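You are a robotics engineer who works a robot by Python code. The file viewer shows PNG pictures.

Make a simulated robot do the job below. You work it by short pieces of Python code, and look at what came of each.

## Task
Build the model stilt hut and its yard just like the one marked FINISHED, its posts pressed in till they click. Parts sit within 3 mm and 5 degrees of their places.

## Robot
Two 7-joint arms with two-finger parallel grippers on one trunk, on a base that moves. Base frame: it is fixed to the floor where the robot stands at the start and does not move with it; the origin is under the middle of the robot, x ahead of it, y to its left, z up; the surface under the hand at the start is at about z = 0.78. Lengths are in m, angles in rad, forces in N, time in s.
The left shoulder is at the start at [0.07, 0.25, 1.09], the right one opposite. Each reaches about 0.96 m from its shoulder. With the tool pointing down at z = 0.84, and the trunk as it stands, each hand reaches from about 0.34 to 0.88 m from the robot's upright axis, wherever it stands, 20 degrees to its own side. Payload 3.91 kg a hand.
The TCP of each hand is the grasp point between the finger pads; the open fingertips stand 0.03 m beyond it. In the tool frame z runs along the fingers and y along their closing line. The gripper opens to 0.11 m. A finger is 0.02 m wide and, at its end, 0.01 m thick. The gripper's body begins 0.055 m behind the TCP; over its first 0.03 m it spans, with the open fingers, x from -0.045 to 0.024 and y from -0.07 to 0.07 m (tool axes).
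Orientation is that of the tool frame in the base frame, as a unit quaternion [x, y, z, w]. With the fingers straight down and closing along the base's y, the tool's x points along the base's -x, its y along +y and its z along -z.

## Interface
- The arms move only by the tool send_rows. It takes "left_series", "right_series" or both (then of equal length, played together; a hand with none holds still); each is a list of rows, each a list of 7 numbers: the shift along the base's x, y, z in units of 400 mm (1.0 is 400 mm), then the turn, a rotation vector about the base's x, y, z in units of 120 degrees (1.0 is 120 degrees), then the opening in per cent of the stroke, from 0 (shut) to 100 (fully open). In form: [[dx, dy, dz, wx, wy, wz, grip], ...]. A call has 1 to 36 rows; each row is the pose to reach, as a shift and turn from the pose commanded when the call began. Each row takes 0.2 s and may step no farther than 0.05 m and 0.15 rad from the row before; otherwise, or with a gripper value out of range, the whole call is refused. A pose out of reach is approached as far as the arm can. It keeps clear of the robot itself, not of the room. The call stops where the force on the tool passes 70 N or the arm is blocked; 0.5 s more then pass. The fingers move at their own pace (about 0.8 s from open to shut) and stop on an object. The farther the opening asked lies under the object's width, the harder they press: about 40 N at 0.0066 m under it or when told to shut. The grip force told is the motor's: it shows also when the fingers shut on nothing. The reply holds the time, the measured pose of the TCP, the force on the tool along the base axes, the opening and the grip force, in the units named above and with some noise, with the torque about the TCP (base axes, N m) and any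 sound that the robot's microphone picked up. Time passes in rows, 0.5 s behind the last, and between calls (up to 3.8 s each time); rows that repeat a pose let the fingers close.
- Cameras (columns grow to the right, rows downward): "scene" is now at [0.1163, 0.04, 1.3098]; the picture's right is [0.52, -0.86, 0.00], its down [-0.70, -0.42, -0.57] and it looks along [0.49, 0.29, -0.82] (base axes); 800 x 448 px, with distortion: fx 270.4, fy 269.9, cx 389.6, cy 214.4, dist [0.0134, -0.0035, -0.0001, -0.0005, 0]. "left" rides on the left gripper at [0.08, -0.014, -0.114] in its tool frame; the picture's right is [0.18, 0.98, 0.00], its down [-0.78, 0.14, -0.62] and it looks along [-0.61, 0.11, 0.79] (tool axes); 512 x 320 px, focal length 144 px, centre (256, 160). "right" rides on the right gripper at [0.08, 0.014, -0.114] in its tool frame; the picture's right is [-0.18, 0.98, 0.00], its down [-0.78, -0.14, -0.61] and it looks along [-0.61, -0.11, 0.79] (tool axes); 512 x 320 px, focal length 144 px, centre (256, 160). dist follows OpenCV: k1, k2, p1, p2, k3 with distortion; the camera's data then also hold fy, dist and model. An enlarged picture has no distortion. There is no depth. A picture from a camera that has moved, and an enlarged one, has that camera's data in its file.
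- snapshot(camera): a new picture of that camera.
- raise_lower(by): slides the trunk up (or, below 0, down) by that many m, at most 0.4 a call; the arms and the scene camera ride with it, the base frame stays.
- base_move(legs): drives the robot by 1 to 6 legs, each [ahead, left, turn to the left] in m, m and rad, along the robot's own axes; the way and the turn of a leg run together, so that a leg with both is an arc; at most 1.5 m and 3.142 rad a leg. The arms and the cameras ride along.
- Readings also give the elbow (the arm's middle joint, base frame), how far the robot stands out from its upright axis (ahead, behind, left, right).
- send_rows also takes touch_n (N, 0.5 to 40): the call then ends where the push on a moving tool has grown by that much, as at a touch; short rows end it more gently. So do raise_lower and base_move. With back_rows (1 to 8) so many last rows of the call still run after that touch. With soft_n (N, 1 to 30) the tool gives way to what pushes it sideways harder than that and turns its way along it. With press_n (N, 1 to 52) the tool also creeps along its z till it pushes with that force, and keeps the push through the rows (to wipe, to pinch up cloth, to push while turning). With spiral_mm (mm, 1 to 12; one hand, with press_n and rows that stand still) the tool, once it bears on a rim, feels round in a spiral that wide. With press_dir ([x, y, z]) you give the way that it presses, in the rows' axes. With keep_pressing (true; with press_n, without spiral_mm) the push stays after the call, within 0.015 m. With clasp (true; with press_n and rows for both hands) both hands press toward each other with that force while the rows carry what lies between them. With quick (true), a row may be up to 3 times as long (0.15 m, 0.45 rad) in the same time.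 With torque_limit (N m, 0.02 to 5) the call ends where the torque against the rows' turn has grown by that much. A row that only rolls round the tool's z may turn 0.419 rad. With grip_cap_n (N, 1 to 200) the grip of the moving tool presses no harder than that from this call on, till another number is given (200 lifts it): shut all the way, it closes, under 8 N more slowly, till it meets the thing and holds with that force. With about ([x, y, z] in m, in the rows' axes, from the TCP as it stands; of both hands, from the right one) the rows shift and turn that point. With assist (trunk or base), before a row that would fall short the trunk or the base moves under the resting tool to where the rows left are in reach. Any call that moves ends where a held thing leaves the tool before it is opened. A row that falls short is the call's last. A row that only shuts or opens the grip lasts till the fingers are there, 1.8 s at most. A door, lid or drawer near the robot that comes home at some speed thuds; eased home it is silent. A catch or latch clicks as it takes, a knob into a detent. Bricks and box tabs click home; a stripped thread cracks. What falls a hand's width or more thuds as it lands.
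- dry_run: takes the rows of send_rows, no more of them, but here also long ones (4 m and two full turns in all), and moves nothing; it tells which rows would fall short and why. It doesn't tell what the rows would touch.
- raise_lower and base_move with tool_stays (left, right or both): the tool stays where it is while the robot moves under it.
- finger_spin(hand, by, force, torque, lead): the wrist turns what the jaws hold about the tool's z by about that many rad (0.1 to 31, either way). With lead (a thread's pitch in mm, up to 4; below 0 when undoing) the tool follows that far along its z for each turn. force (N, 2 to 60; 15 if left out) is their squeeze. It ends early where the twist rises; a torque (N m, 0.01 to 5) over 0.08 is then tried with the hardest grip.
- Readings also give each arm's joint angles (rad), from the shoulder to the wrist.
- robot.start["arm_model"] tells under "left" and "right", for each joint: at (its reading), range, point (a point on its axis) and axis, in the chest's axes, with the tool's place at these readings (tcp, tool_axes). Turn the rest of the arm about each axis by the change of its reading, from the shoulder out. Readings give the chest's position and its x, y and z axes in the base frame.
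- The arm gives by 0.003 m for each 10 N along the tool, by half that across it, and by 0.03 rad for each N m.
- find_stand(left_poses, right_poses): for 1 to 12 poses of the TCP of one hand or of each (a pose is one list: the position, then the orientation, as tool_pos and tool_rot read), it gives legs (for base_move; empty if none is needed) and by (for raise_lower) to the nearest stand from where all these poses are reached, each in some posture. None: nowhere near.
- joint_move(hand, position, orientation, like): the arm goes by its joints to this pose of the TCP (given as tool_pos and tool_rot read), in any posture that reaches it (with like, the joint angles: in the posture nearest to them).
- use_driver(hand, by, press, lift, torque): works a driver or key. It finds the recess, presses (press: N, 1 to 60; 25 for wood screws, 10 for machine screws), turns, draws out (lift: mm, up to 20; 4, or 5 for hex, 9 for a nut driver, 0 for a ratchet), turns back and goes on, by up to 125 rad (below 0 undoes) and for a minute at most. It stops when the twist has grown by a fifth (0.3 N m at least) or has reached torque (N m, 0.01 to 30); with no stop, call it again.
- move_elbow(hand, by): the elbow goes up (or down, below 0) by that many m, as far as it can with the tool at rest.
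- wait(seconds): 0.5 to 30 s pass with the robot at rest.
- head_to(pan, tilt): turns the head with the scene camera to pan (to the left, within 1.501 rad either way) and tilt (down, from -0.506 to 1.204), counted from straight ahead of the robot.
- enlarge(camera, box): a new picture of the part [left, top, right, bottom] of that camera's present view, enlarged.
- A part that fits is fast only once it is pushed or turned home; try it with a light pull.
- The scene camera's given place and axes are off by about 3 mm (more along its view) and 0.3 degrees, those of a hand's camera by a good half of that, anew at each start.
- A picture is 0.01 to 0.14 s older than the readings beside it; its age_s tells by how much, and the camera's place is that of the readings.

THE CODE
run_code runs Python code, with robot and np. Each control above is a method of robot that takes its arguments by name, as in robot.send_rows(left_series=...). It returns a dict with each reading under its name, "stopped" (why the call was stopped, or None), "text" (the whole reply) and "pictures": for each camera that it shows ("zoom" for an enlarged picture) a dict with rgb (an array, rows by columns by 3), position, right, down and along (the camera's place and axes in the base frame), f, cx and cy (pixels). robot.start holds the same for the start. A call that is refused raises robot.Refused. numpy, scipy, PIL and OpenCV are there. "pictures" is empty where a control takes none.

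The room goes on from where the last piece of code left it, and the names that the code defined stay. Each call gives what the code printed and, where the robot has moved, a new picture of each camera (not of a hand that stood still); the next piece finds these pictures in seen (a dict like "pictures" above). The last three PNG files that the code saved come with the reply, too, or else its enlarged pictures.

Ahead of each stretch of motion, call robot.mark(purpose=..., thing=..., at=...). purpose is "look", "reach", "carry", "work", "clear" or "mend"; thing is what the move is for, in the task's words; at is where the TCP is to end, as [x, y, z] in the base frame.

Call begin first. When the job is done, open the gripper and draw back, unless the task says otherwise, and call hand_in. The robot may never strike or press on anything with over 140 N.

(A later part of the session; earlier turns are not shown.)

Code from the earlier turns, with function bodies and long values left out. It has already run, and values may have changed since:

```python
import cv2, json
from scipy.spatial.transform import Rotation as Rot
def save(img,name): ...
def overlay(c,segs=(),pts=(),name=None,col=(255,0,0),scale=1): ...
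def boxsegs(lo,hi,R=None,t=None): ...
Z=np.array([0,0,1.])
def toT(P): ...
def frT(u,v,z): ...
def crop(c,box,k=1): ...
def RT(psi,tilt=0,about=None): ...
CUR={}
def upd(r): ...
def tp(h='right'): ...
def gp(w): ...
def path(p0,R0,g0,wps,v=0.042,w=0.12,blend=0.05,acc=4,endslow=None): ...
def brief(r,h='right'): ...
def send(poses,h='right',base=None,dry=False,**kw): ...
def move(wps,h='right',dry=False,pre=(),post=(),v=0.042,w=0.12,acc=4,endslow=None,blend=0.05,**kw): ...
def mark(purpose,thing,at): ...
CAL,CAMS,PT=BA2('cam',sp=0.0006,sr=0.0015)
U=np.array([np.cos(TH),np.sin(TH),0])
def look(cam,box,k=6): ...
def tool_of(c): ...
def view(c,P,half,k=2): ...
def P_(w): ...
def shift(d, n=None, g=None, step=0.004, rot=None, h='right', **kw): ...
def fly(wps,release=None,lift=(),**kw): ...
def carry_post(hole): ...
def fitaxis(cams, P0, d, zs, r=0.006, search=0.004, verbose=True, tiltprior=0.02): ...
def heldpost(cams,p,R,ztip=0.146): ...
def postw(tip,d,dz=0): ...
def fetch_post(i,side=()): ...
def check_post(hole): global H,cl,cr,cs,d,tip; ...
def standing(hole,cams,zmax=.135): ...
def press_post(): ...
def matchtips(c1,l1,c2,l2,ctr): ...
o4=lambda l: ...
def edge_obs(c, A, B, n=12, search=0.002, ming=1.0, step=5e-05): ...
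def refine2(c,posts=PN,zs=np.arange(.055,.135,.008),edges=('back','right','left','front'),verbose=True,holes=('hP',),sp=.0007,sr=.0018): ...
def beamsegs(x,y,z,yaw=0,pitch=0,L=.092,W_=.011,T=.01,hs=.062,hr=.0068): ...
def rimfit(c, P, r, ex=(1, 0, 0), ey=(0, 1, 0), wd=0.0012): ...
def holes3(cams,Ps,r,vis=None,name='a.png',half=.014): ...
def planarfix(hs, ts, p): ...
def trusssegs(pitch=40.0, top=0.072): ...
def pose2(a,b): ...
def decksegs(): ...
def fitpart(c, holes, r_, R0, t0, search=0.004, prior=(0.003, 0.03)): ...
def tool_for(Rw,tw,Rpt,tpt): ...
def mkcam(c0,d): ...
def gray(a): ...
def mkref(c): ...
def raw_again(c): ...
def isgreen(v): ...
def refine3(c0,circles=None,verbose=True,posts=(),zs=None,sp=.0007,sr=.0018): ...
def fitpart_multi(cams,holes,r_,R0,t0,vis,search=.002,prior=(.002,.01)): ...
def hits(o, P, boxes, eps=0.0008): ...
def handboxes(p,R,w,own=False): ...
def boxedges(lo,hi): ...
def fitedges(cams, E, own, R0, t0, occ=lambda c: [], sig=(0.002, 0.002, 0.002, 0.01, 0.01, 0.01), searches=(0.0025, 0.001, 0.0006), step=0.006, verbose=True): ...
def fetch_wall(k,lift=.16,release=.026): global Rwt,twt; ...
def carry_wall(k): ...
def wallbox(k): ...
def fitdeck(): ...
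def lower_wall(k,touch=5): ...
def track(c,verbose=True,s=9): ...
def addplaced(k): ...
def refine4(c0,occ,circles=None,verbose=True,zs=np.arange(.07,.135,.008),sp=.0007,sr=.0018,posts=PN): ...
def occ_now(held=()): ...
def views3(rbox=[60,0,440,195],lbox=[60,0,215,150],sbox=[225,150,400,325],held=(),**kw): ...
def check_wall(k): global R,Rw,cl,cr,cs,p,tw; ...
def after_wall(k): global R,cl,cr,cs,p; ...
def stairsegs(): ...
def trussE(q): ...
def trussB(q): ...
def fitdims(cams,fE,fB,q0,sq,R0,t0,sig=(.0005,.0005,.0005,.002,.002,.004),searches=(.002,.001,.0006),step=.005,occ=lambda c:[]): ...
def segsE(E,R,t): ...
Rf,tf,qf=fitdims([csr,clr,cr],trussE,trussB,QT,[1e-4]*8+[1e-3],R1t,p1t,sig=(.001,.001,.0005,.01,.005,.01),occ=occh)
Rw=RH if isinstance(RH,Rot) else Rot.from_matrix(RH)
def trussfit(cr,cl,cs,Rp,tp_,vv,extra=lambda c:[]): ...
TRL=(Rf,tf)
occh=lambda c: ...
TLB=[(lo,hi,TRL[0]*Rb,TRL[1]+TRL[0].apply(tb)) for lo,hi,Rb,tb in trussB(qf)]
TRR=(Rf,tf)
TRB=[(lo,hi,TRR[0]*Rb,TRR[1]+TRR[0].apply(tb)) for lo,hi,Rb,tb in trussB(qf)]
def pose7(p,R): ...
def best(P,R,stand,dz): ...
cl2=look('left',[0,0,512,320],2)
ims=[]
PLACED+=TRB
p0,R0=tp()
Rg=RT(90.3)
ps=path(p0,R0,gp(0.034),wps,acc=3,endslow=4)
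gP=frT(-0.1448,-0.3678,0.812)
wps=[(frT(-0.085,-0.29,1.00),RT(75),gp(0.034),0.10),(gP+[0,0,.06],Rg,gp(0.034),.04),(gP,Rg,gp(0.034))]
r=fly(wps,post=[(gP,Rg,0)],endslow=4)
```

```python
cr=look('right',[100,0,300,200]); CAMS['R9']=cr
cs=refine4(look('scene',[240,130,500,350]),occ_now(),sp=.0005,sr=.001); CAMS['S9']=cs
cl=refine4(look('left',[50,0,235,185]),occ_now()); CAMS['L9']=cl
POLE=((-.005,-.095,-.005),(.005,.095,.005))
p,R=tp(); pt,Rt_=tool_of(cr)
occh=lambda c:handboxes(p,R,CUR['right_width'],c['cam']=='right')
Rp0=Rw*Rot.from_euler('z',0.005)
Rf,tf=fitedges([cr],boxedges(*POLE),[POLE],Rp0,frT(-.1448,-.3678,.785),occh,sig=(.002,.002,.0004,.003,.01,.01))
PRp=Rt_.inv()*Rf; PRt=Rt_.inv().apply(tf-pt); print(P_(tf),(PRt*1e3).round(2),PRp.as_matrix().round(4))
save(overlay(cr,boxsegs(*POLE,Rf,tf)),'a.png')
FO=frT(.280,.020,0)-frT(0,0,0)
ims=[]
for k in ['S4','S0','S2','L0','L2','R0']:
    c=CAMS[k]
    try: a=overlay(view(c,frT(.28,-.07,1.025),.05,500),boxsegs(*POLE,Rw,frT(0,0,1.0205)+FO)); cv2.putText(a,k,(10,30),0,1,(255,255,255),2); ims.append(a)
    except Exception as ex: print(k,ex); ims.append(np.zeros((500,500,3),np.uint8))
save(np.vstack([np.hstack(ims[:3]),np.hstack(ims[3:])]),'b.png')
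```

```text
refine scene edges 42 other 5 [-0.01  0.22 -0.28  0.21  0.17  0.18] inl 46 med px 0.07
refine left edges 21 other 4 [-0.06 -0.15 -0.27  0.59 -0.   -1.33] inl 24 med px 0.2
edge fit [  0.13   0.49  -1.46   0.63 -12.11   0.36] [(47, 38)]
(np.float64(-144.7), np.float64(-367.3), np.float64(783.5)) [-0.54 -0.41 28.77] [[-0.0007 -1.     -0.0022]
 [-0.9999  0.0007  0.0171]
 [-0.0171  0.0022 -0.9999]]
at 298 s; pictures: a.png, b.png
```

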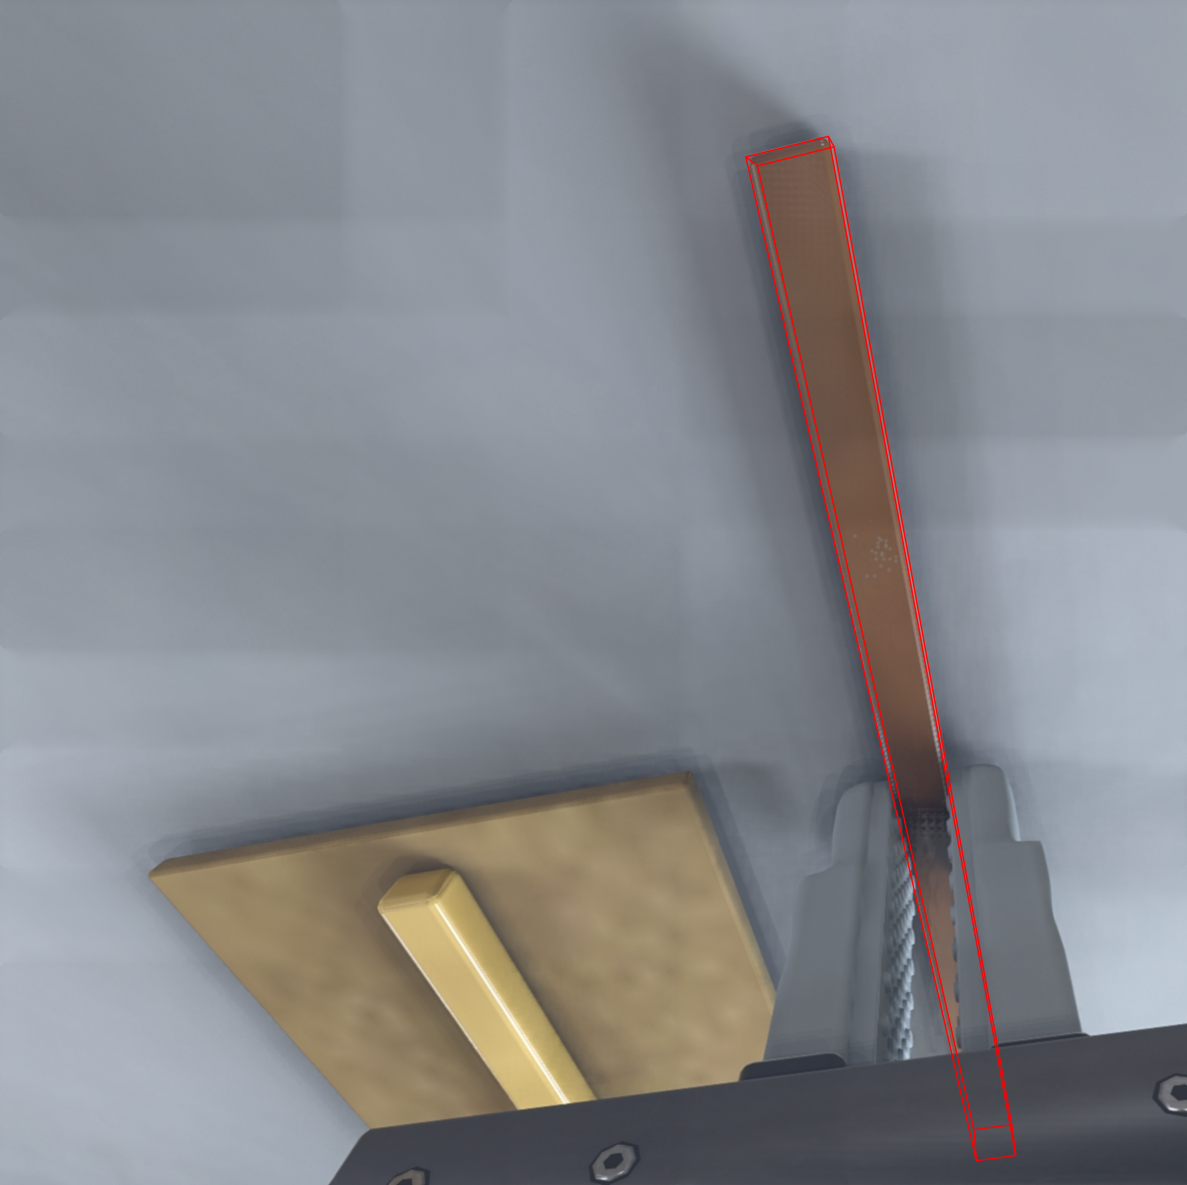

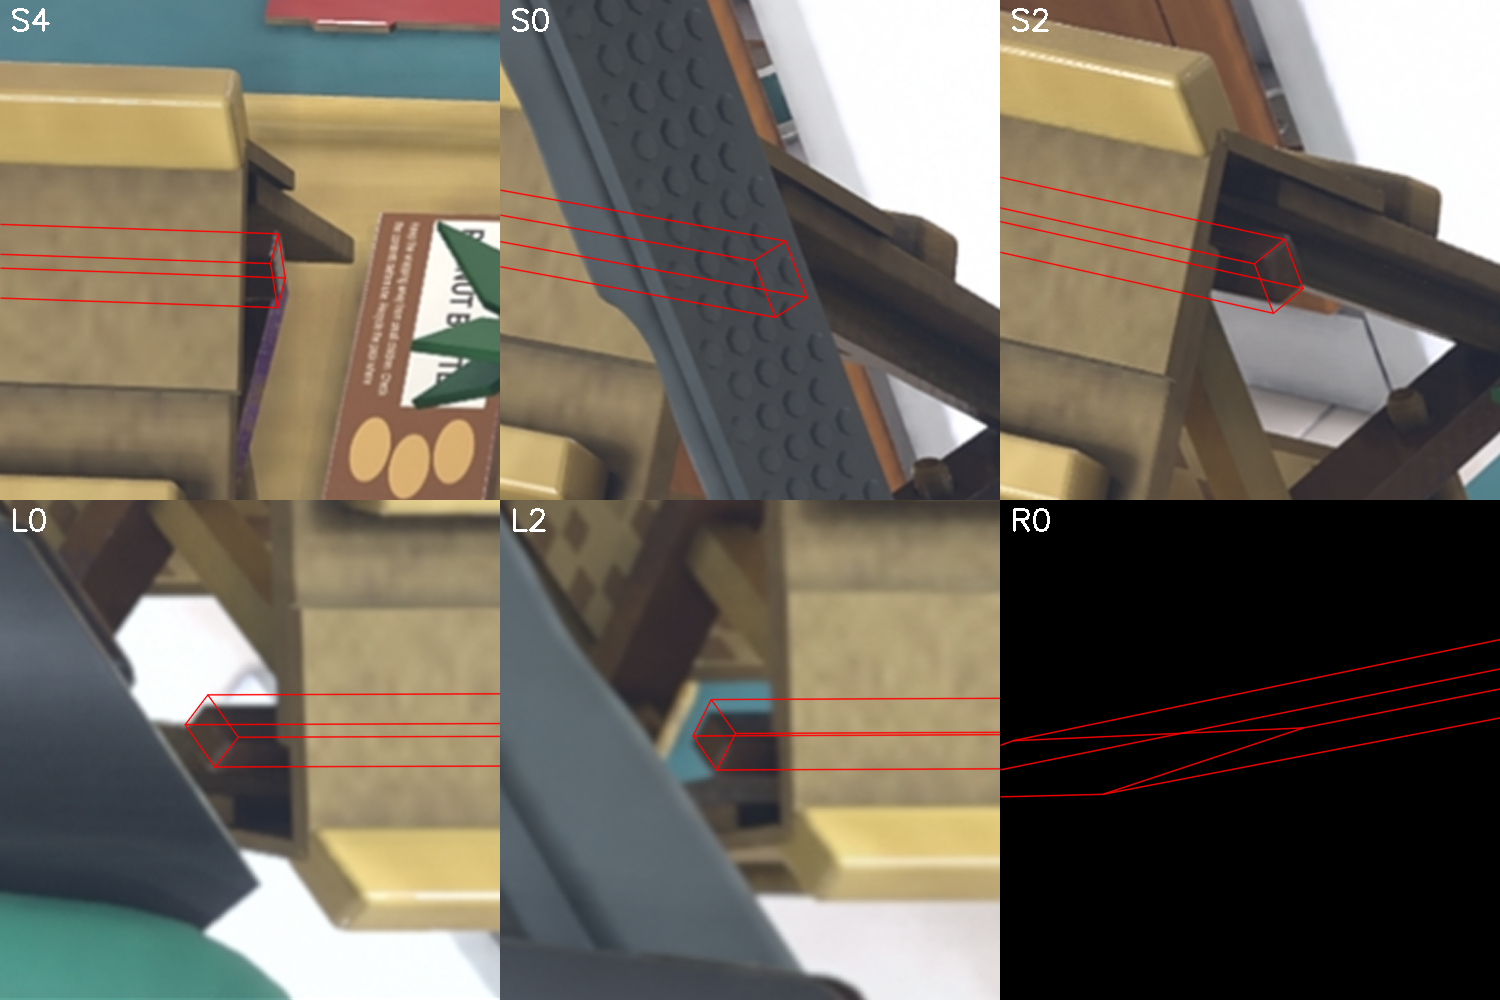

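```python
PRp=Rot.from_matrix(np.round(PRp.as_matrix())); PRt=np.array([-0.0005,0,0.028])
POLE=((-.0046,-.095,-.0046),(.0046,.095,.0046))
ph,Rh=tool_for(Rw,frT(0,0,1.040),PRp,PRt); print(P_(ph))
p0,R0=tp()
wps=[(p0+[0,0,0.04],R0,0,0.03),(frT(-0.03,-0.235,1.10),Rh,0,0.08),(ph+[0,0,0.025],Rh,0,0.03),(ph,Rh,0)]
ps=path(p0,R0,0,wps,acc=3,endslow=4); print([tuple(round(float(x)) for x in P_(p[0])) for p in ps])
mark('carry','ridge pole',ph)
r=fly(wps,endslow=4)
HELD=[(*POLE,PRp,PRt)]
cr,cl,cs=views3(rbox=[100,0,440,195],lbox=[50,0,235,185],sbox=[230,150,420,350],held=HELD)
save(cr['rgb'],'a.png'); save(cl['rgb'],'b.png'); save(cs['rgb'],'c.png')
```

```text
(np.float64(0.0), np.float64(-0.5), np.float64(1068.0))
[(-145, -367, 826), (-142, -364, 852), (-129, -349, 887), (-114, -332, 919), (-99, -314, 952), (-84, -297, 984), (-69, -280, 1017), (-54, -261, 1049), (-40, -236, 1075), (-28, -202, 1092), (-21, -163, 1098), (-16, -124, 1097), (-11, -84, 1096), (-6, -45, 1094), (-2, -16, 1091), (0, -2, 1078), (0, 0, 1068)]
17 rows: every row is in reach
t 302.2 stopped None | T [   0.3   -0.9 1068.1] psi 89.91 zdir [ 0.0031  0.0026 -1.    ] | F [-0.3, -0.5, -0.2] M [0.02, 0.05, 0.02] w 0.0087 gf 40.5
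   q [1.447, 0.133, -1.7, 1.656, 1.428, -1.435, 0.325] elbow [  91. -357. 1312.] ["right joints allow a turn about the tool's z of: [2.967, -3.316]"]
refine right edges 30 other 3 [ 0.49  0.07  0.04  0.18  0.44 -0.62] inl 33 med px 0.08
refine left edges 21 other 4 [-0.08 -0.07 -0.19  0.34  0.09 -1.24] inl 24 med px 0.17
refine scene edges 42 other 5 [-0.02  0.23 -0.42  0.33  0.25  0.19] inl 46 med px 0.16
at 302 s; pictures: scene, right, b.png, c.png
```

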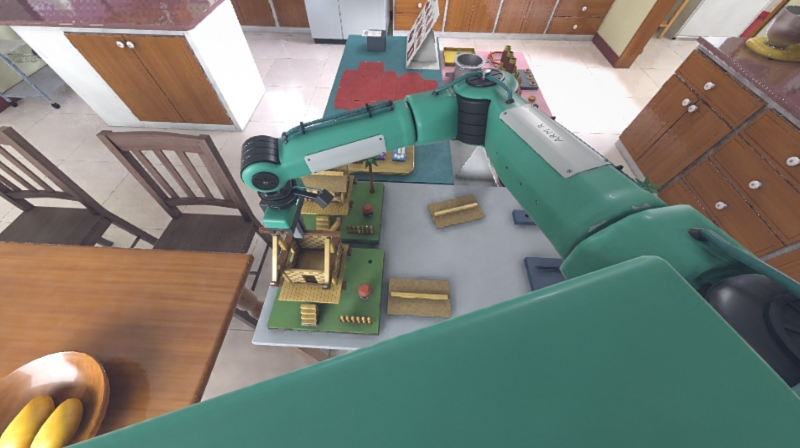

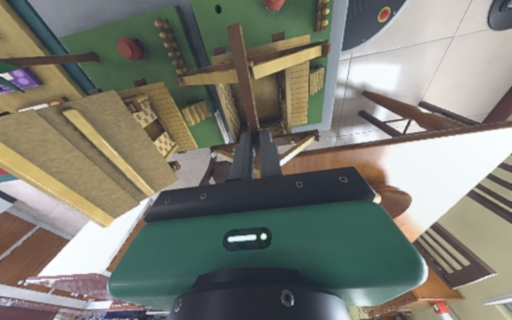

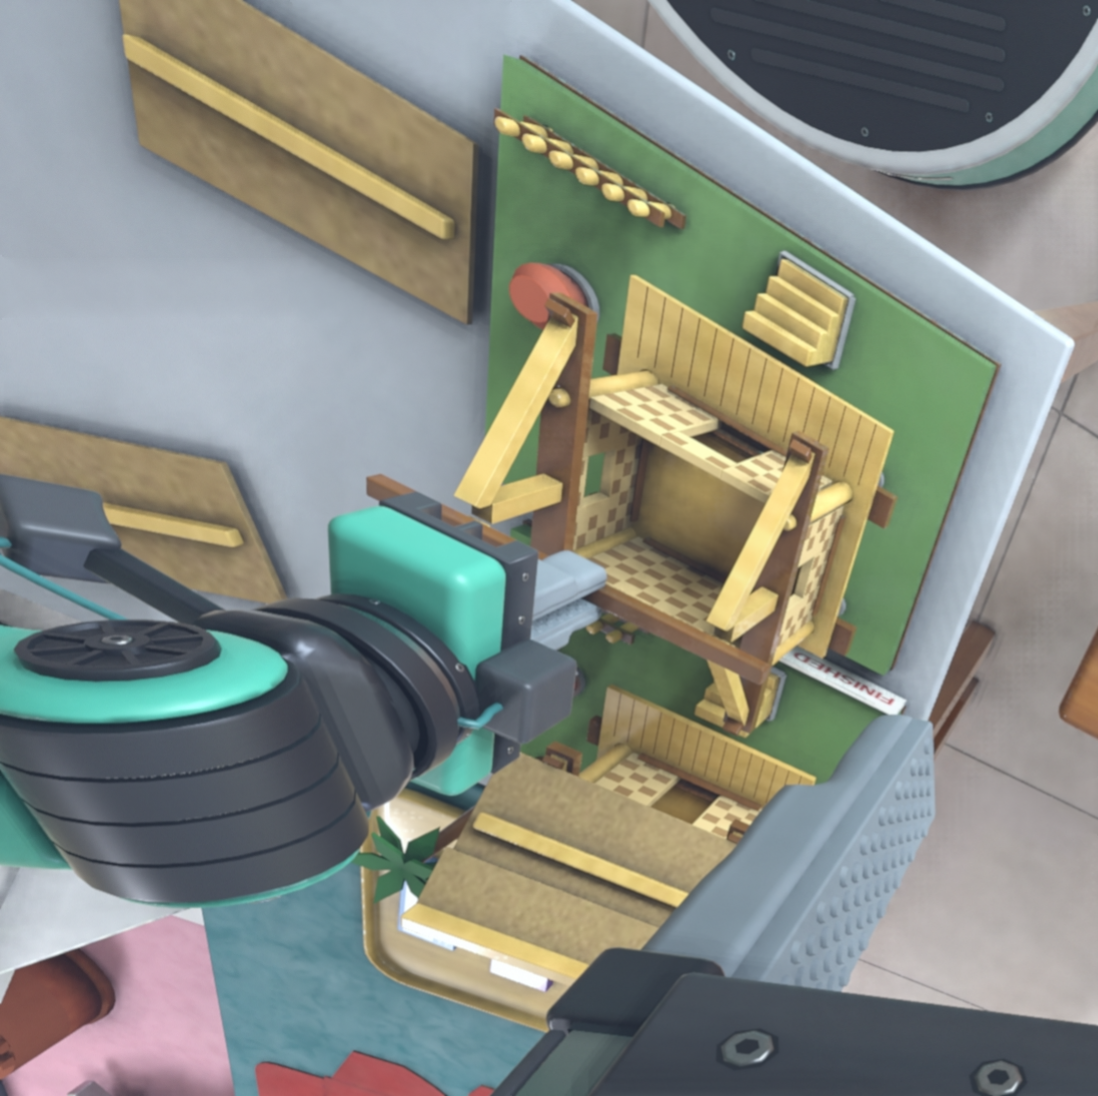

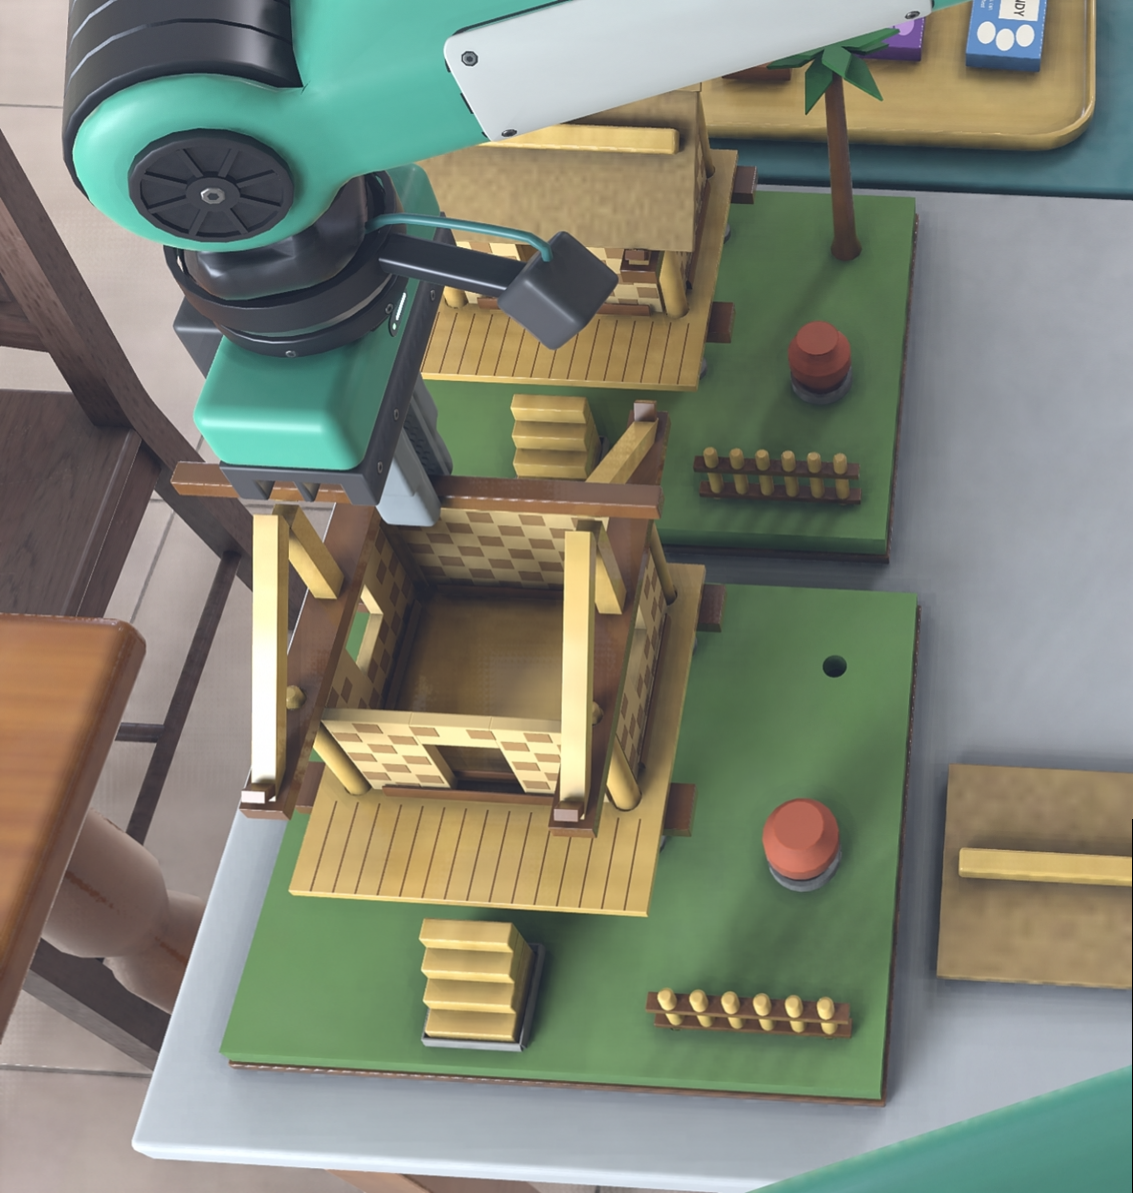

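```python
def polefit(cr,cl,cs):
    p,R=tp(); pt,Rt_=tool_of(cr)
    occh=lambda c:handboxes(p,R,CUR['right_width'],c['cam']=='right')
    fE=lambda q:boxedges((-q[0],-q[1],-q[2]),(q[0],q[1],q[2])); fB=lambda q:[((-q[0],-q[1],-q[2]),(q[0],q[1],q[2]),Rot.identity(),np.zeros(3))]
    Rf,tf,q=fitdims([cs,cl,cr],fE,fB,[.0047,.095,.0047],[3e-4,5e-4,3e-4],Rt_*PRp,pt+Rt_.apply(PRt),sig=(.001,.001,.001,.01,.01,.01),occ=lambda c:occh(c)+TLB+TRB,step=.004)
    print('pole',(toT(tf)*1e3).round(2),((Rw.inv()*Rf).as_rotvec()*1e3).round(1))
    pb=[(*POLE,Rf,tf)]; out=[]; segs=segsE(fE(q),Rf,tf)
    for (R0_,t0_),other in((TRL,TRB),(TRR,TLB)):
        Rq,tq,_=fitdims([cs,cl,cr],trussE,trussB,qf,[1e-5]*8+[1e-4],R0_,t0_,sig=(.0007,.0007,.0003,.005,.003,.005),occ=lambda c:occh(c)+pb+other)
        n=tq+Rq.apply([0,0,.065]); out.append(n); print(' notch',(toT(n)*1e3).round(2),((Rw.inv()*Rq).as_rotvec()*1e3).round(1)); segs+=segsE(trussE(qf),Rq,tq)
    e,yaw=planarfix([tf+Rf.apply([0,s*.062,-.004]) for s in(1,-1)],[(toT(out[0])[0],.062),(toT(out[1])[0],-.062)],p)
    save(np.hstack([overlay(view(c,frT(0,0,1.02),.11,750),segs) for c in(cs,cl)]),'a.png'); save(overlay(crop(cr,[300,0,1500,1150]),segs),'b.png')
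    return Rf,tf,e,yaw
Rf,tf,e,yaw=polefit(cr,cl,cs)
```

```text
fit [ 0.75  0.2  -0.62 -9.56 -3.98 -1.72] dims [ 4.58 95.09  5.05] [(80, 75), (73, 68), (68, 49)]
pole [   1.31    0.22 1039.01] [-7.4 -6.7 -5.2]
fit [ 0.2   0.17 -0.3   1.42  2.27  1.12] dims [ 99.67   8.84   9.85   5.45  60.24   4.96   7.43  74.85 840.05] [(136, 130), (201, 187), (92, 86)]
 notch [   0.34   61.35 1019.72] [2.5 1.6 0.1]
fit [-0.2  -0.3  -0.28 -0.17  0.52 -0.03] dims [ 99.67   8.85   9.85   5.45  60.24   4.97   7.43  74.85 840.04] [(188, 184), (138, 126), (177, 140)]
 notch [  -0.36  -61.76 1019.54] [-3.5 -0.2  4.5]
fix mm [-1.34 -0.19] yaw mrad -0.3
at 302 s; pictures: a.png, b.png
```

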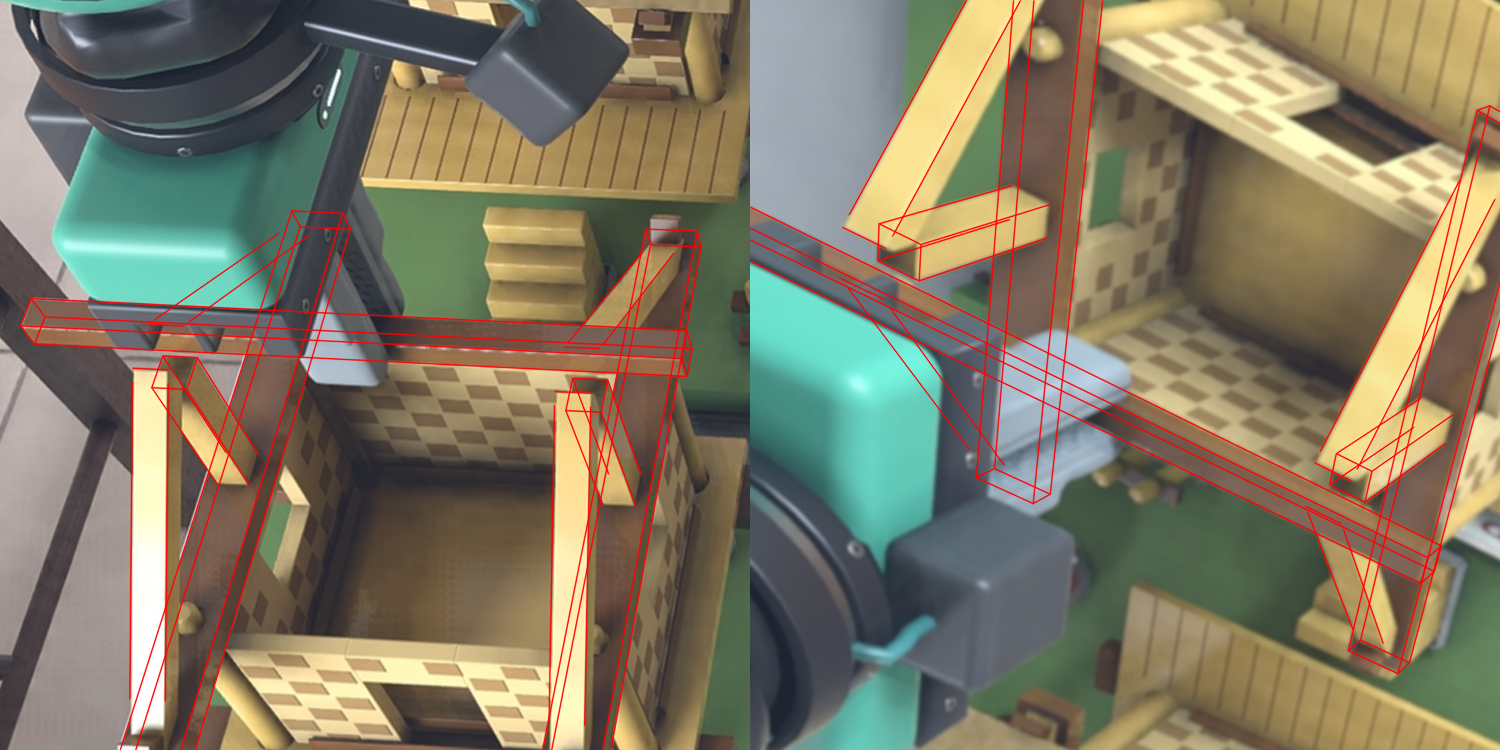

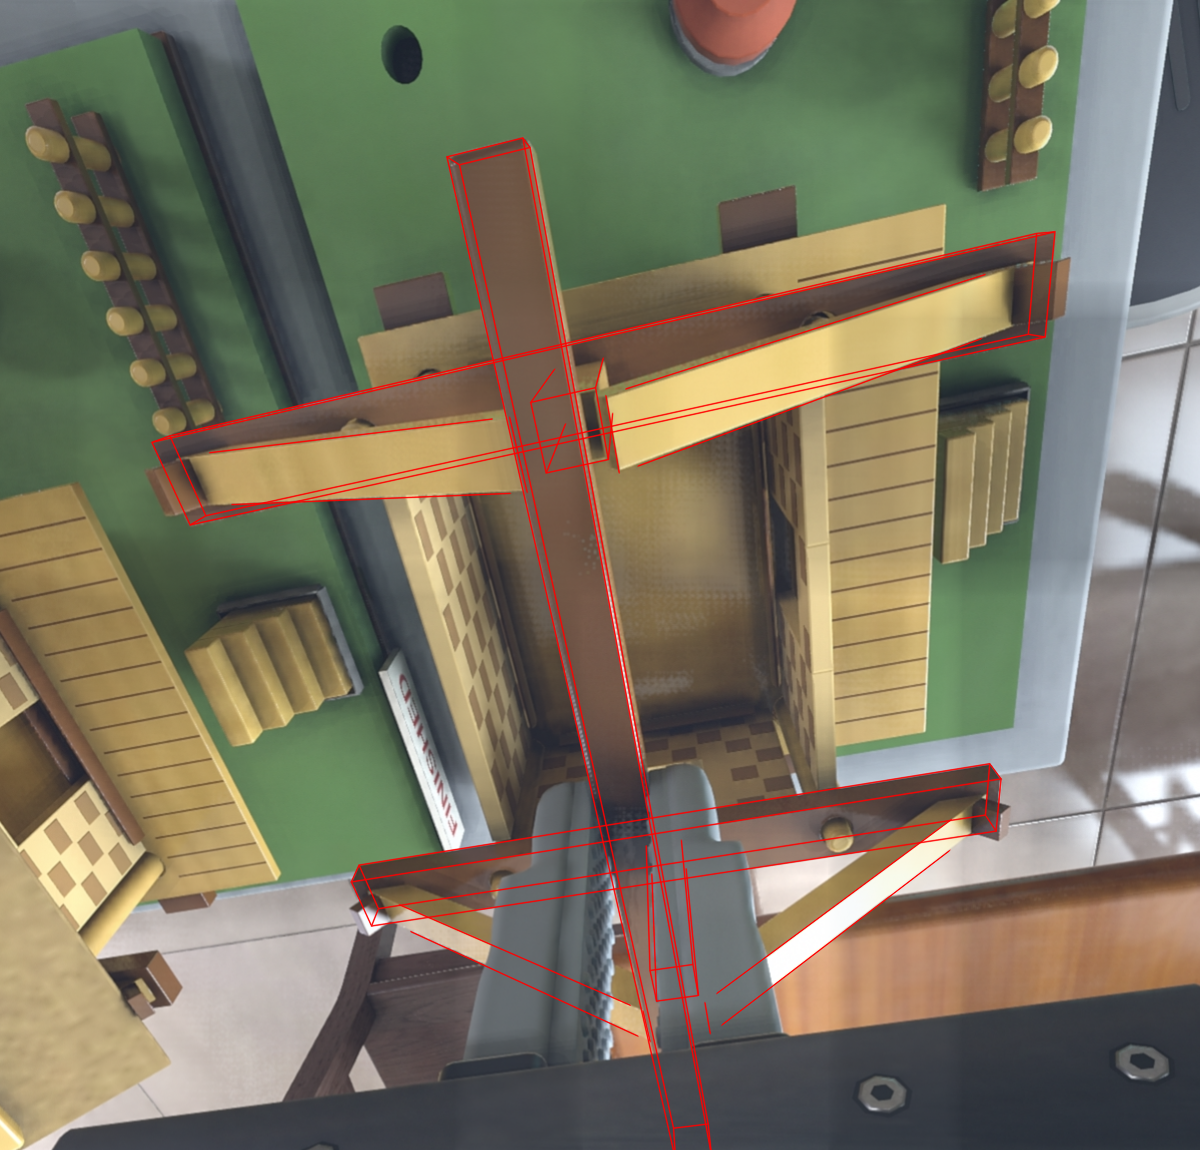

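```python
p,R=tp()
mark('carry','ridge pole',p-0.001*U-0.019*Z)
r=shift([[-0.001,-0.0002,-0.004],[-0.001,-0.0002,-0.0225]],step=0.004,touch_n=5)
cr,cl,cs=views3(rbox=[100,0,440,195],lbox=[50,0,235,185],sbox=[230,150,420,350],held=HELD)
Rf,tf,e,yaw=polefit(cr,cl,cs)
```

```text
t 304.4 stopped stopped in row 7 (right hand): the force on the tool changed by as much as was asked; the commanded pose now lies on the row's line, as far along as the tool got | T [  -0.3   -1.1 1048.5] psi 89.75 zdir [ 0.0031  0.0025 -1.    ] | F [-0.3, -0.4, -0.2] M [0.01, -0.01, -0.01] w 0.0087 gf 40.1
   q [1.417, 0.129, -1.717, 1.644, 1.398, -1.415, 0.323] elbow [  90. -356. 1299.] ["right joints allow a turn about the tool's z of: [2.967, -3.316]", "stopped in row 7 (right hand): the force on the tool changed by as much as was asked; the commanded pose now lies on the row's line, as far along as the tool got"]
refine right edges 26 other 3 [ 0.5  -0.18 -0.18 -0.35  0.65 -0.41] inl 29 med px 0.1
refine left edges 21 other 4 [-0.   -0.2  -0.03 -0.49 -0.42 -1.05] inl 24 med px 0.18
refine scene edges 42 other 4 [ 0.    0.22 -0.47  0.36  0.19  0.15] inl 46 med px 0.14
fit [ 0.36  0.02 -0.47 -8.11 79.27 -0.67] dims [ 4.67 94.9   4.52] [(70, 66), (62, 56), (61, 50)]
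pole [   0.2    -0.2  1019.88] [-5.9 76.8 -4.6]
fit [ 0.05  0.18 -0.4  -0.64  3.04 -0.75] dims [ 99.67   8.84   9.85   5.45  60.24   5.     7.43  74.85 840.05] [(116, 111), (197, 185), (82, 77)]
 notch [   0.25   61.49 1019.62] [ 0.4  2.3 -1.7]
fit [-0.33 -0.26 -0.39 -1.13  1.55  0.2 ] dims [ 99.67   8.85   9.85   5.45  60.24   4.98   7.43  74.85 840.04] [(182, 176), (120, 111), (174, 126)]
 notch [  -0.41  -61.65 1019.44] [-4.4  0.9  4.7]
fix mm [0.02 0.23] yaw mrad -0.9
at 304 s; pictures: scene, right, a.png, b.png
```

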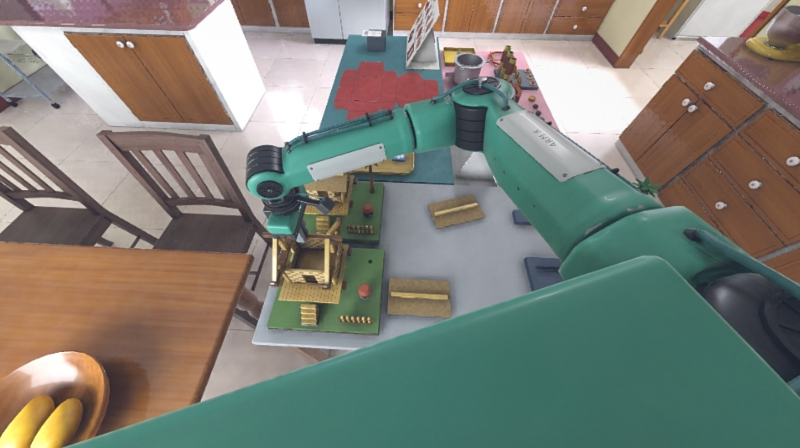

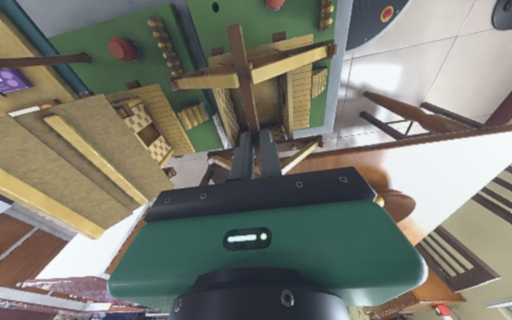

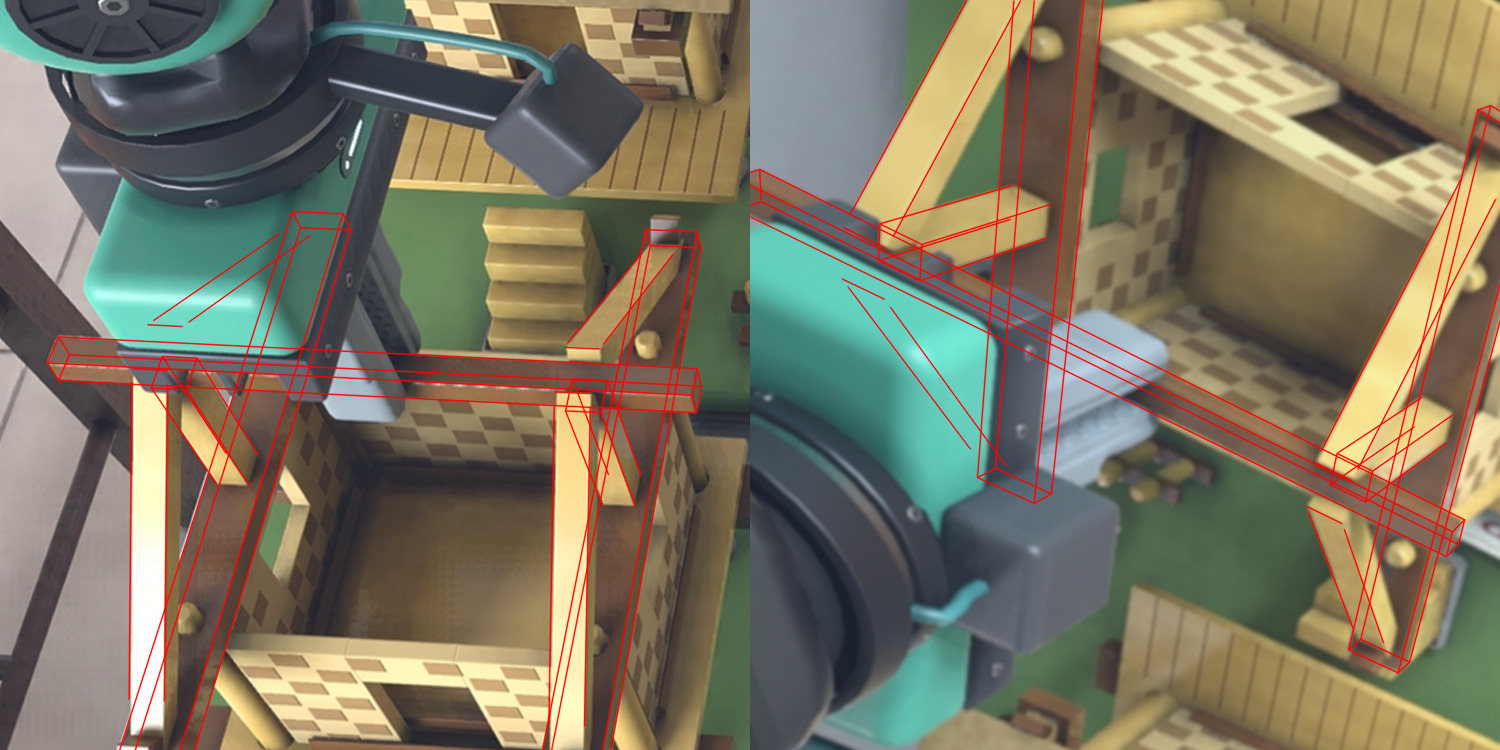

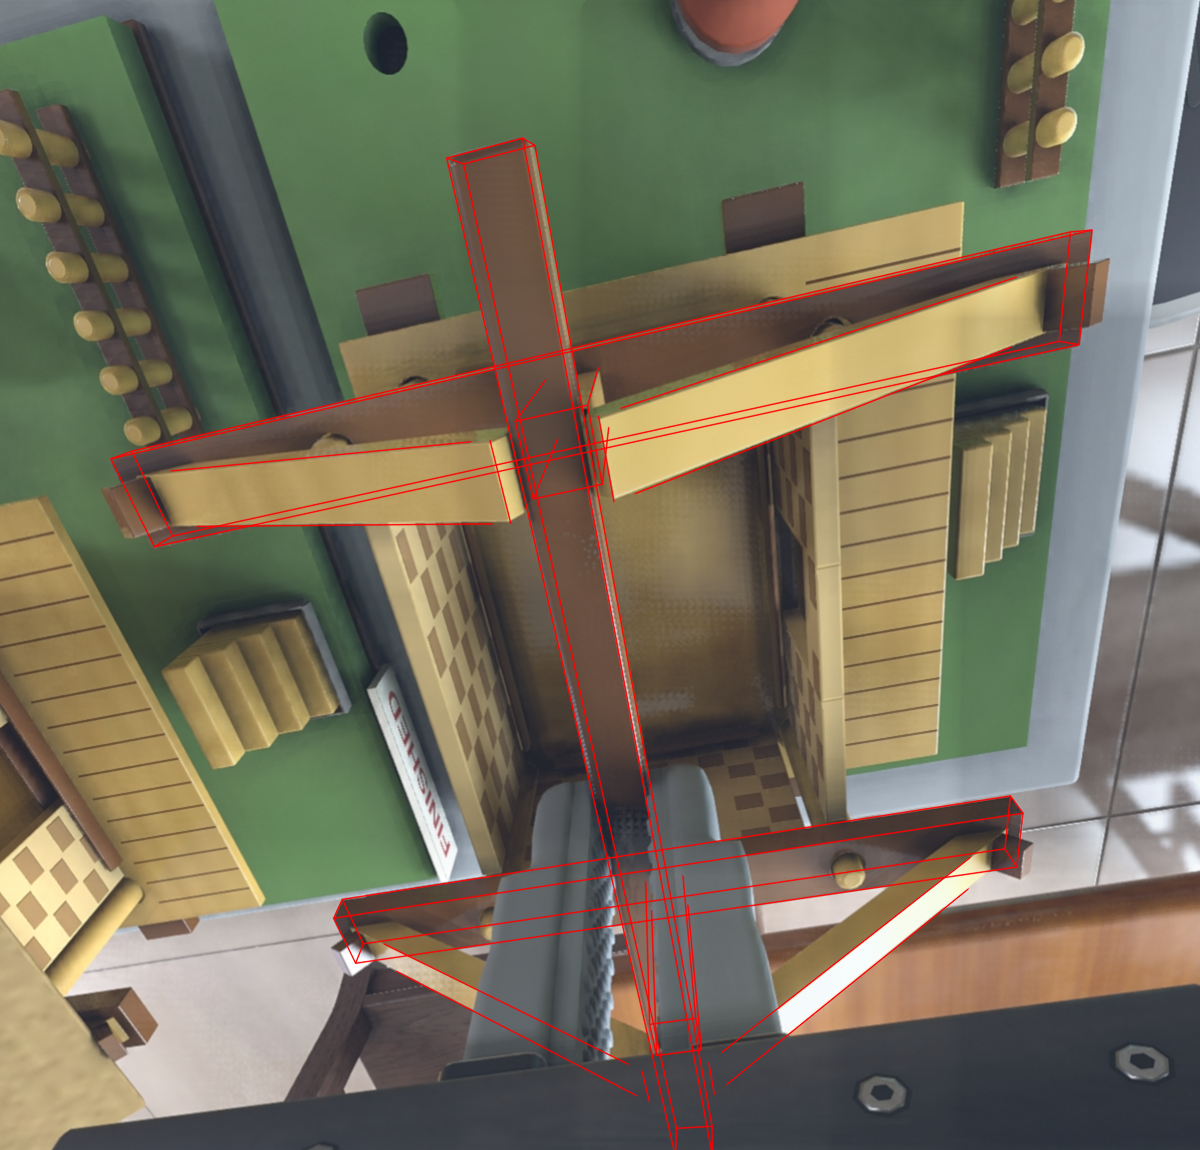

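```python
POLEP=(Rw,tf); CAMS['S10'],CAMS['L10']=cs,cl
c=refine4(look('right',[0,0,400,260]),occ_now(HELD)); CAMS['R10']=c
save(c['rgb'][300:1500,:1300],'a.png')
def gam(a,g=0.55): return (255*(a/255.)**g).astype(np.uint8)
ims=[gam(view(CAMS[k],frT(.30,-.06,.99),.10,800)['rgb']) for k in('S2','L0')]
save(np.hstack(ims),'b.png')
ims=[gam(view(CAMS[k],frT(.30,-.06,.99),.10,800)['rgb']) for k in('S0','R3')]
save(np.hstack(ims),'c.png')
```

```text
refine right edges 26 other 3 [ 0.55 -0.17 -0.14 -0.43  0.77 -0.21] inl 29 med px 0.1
at 304 s; pictures: a.png, b.png, c.png
```

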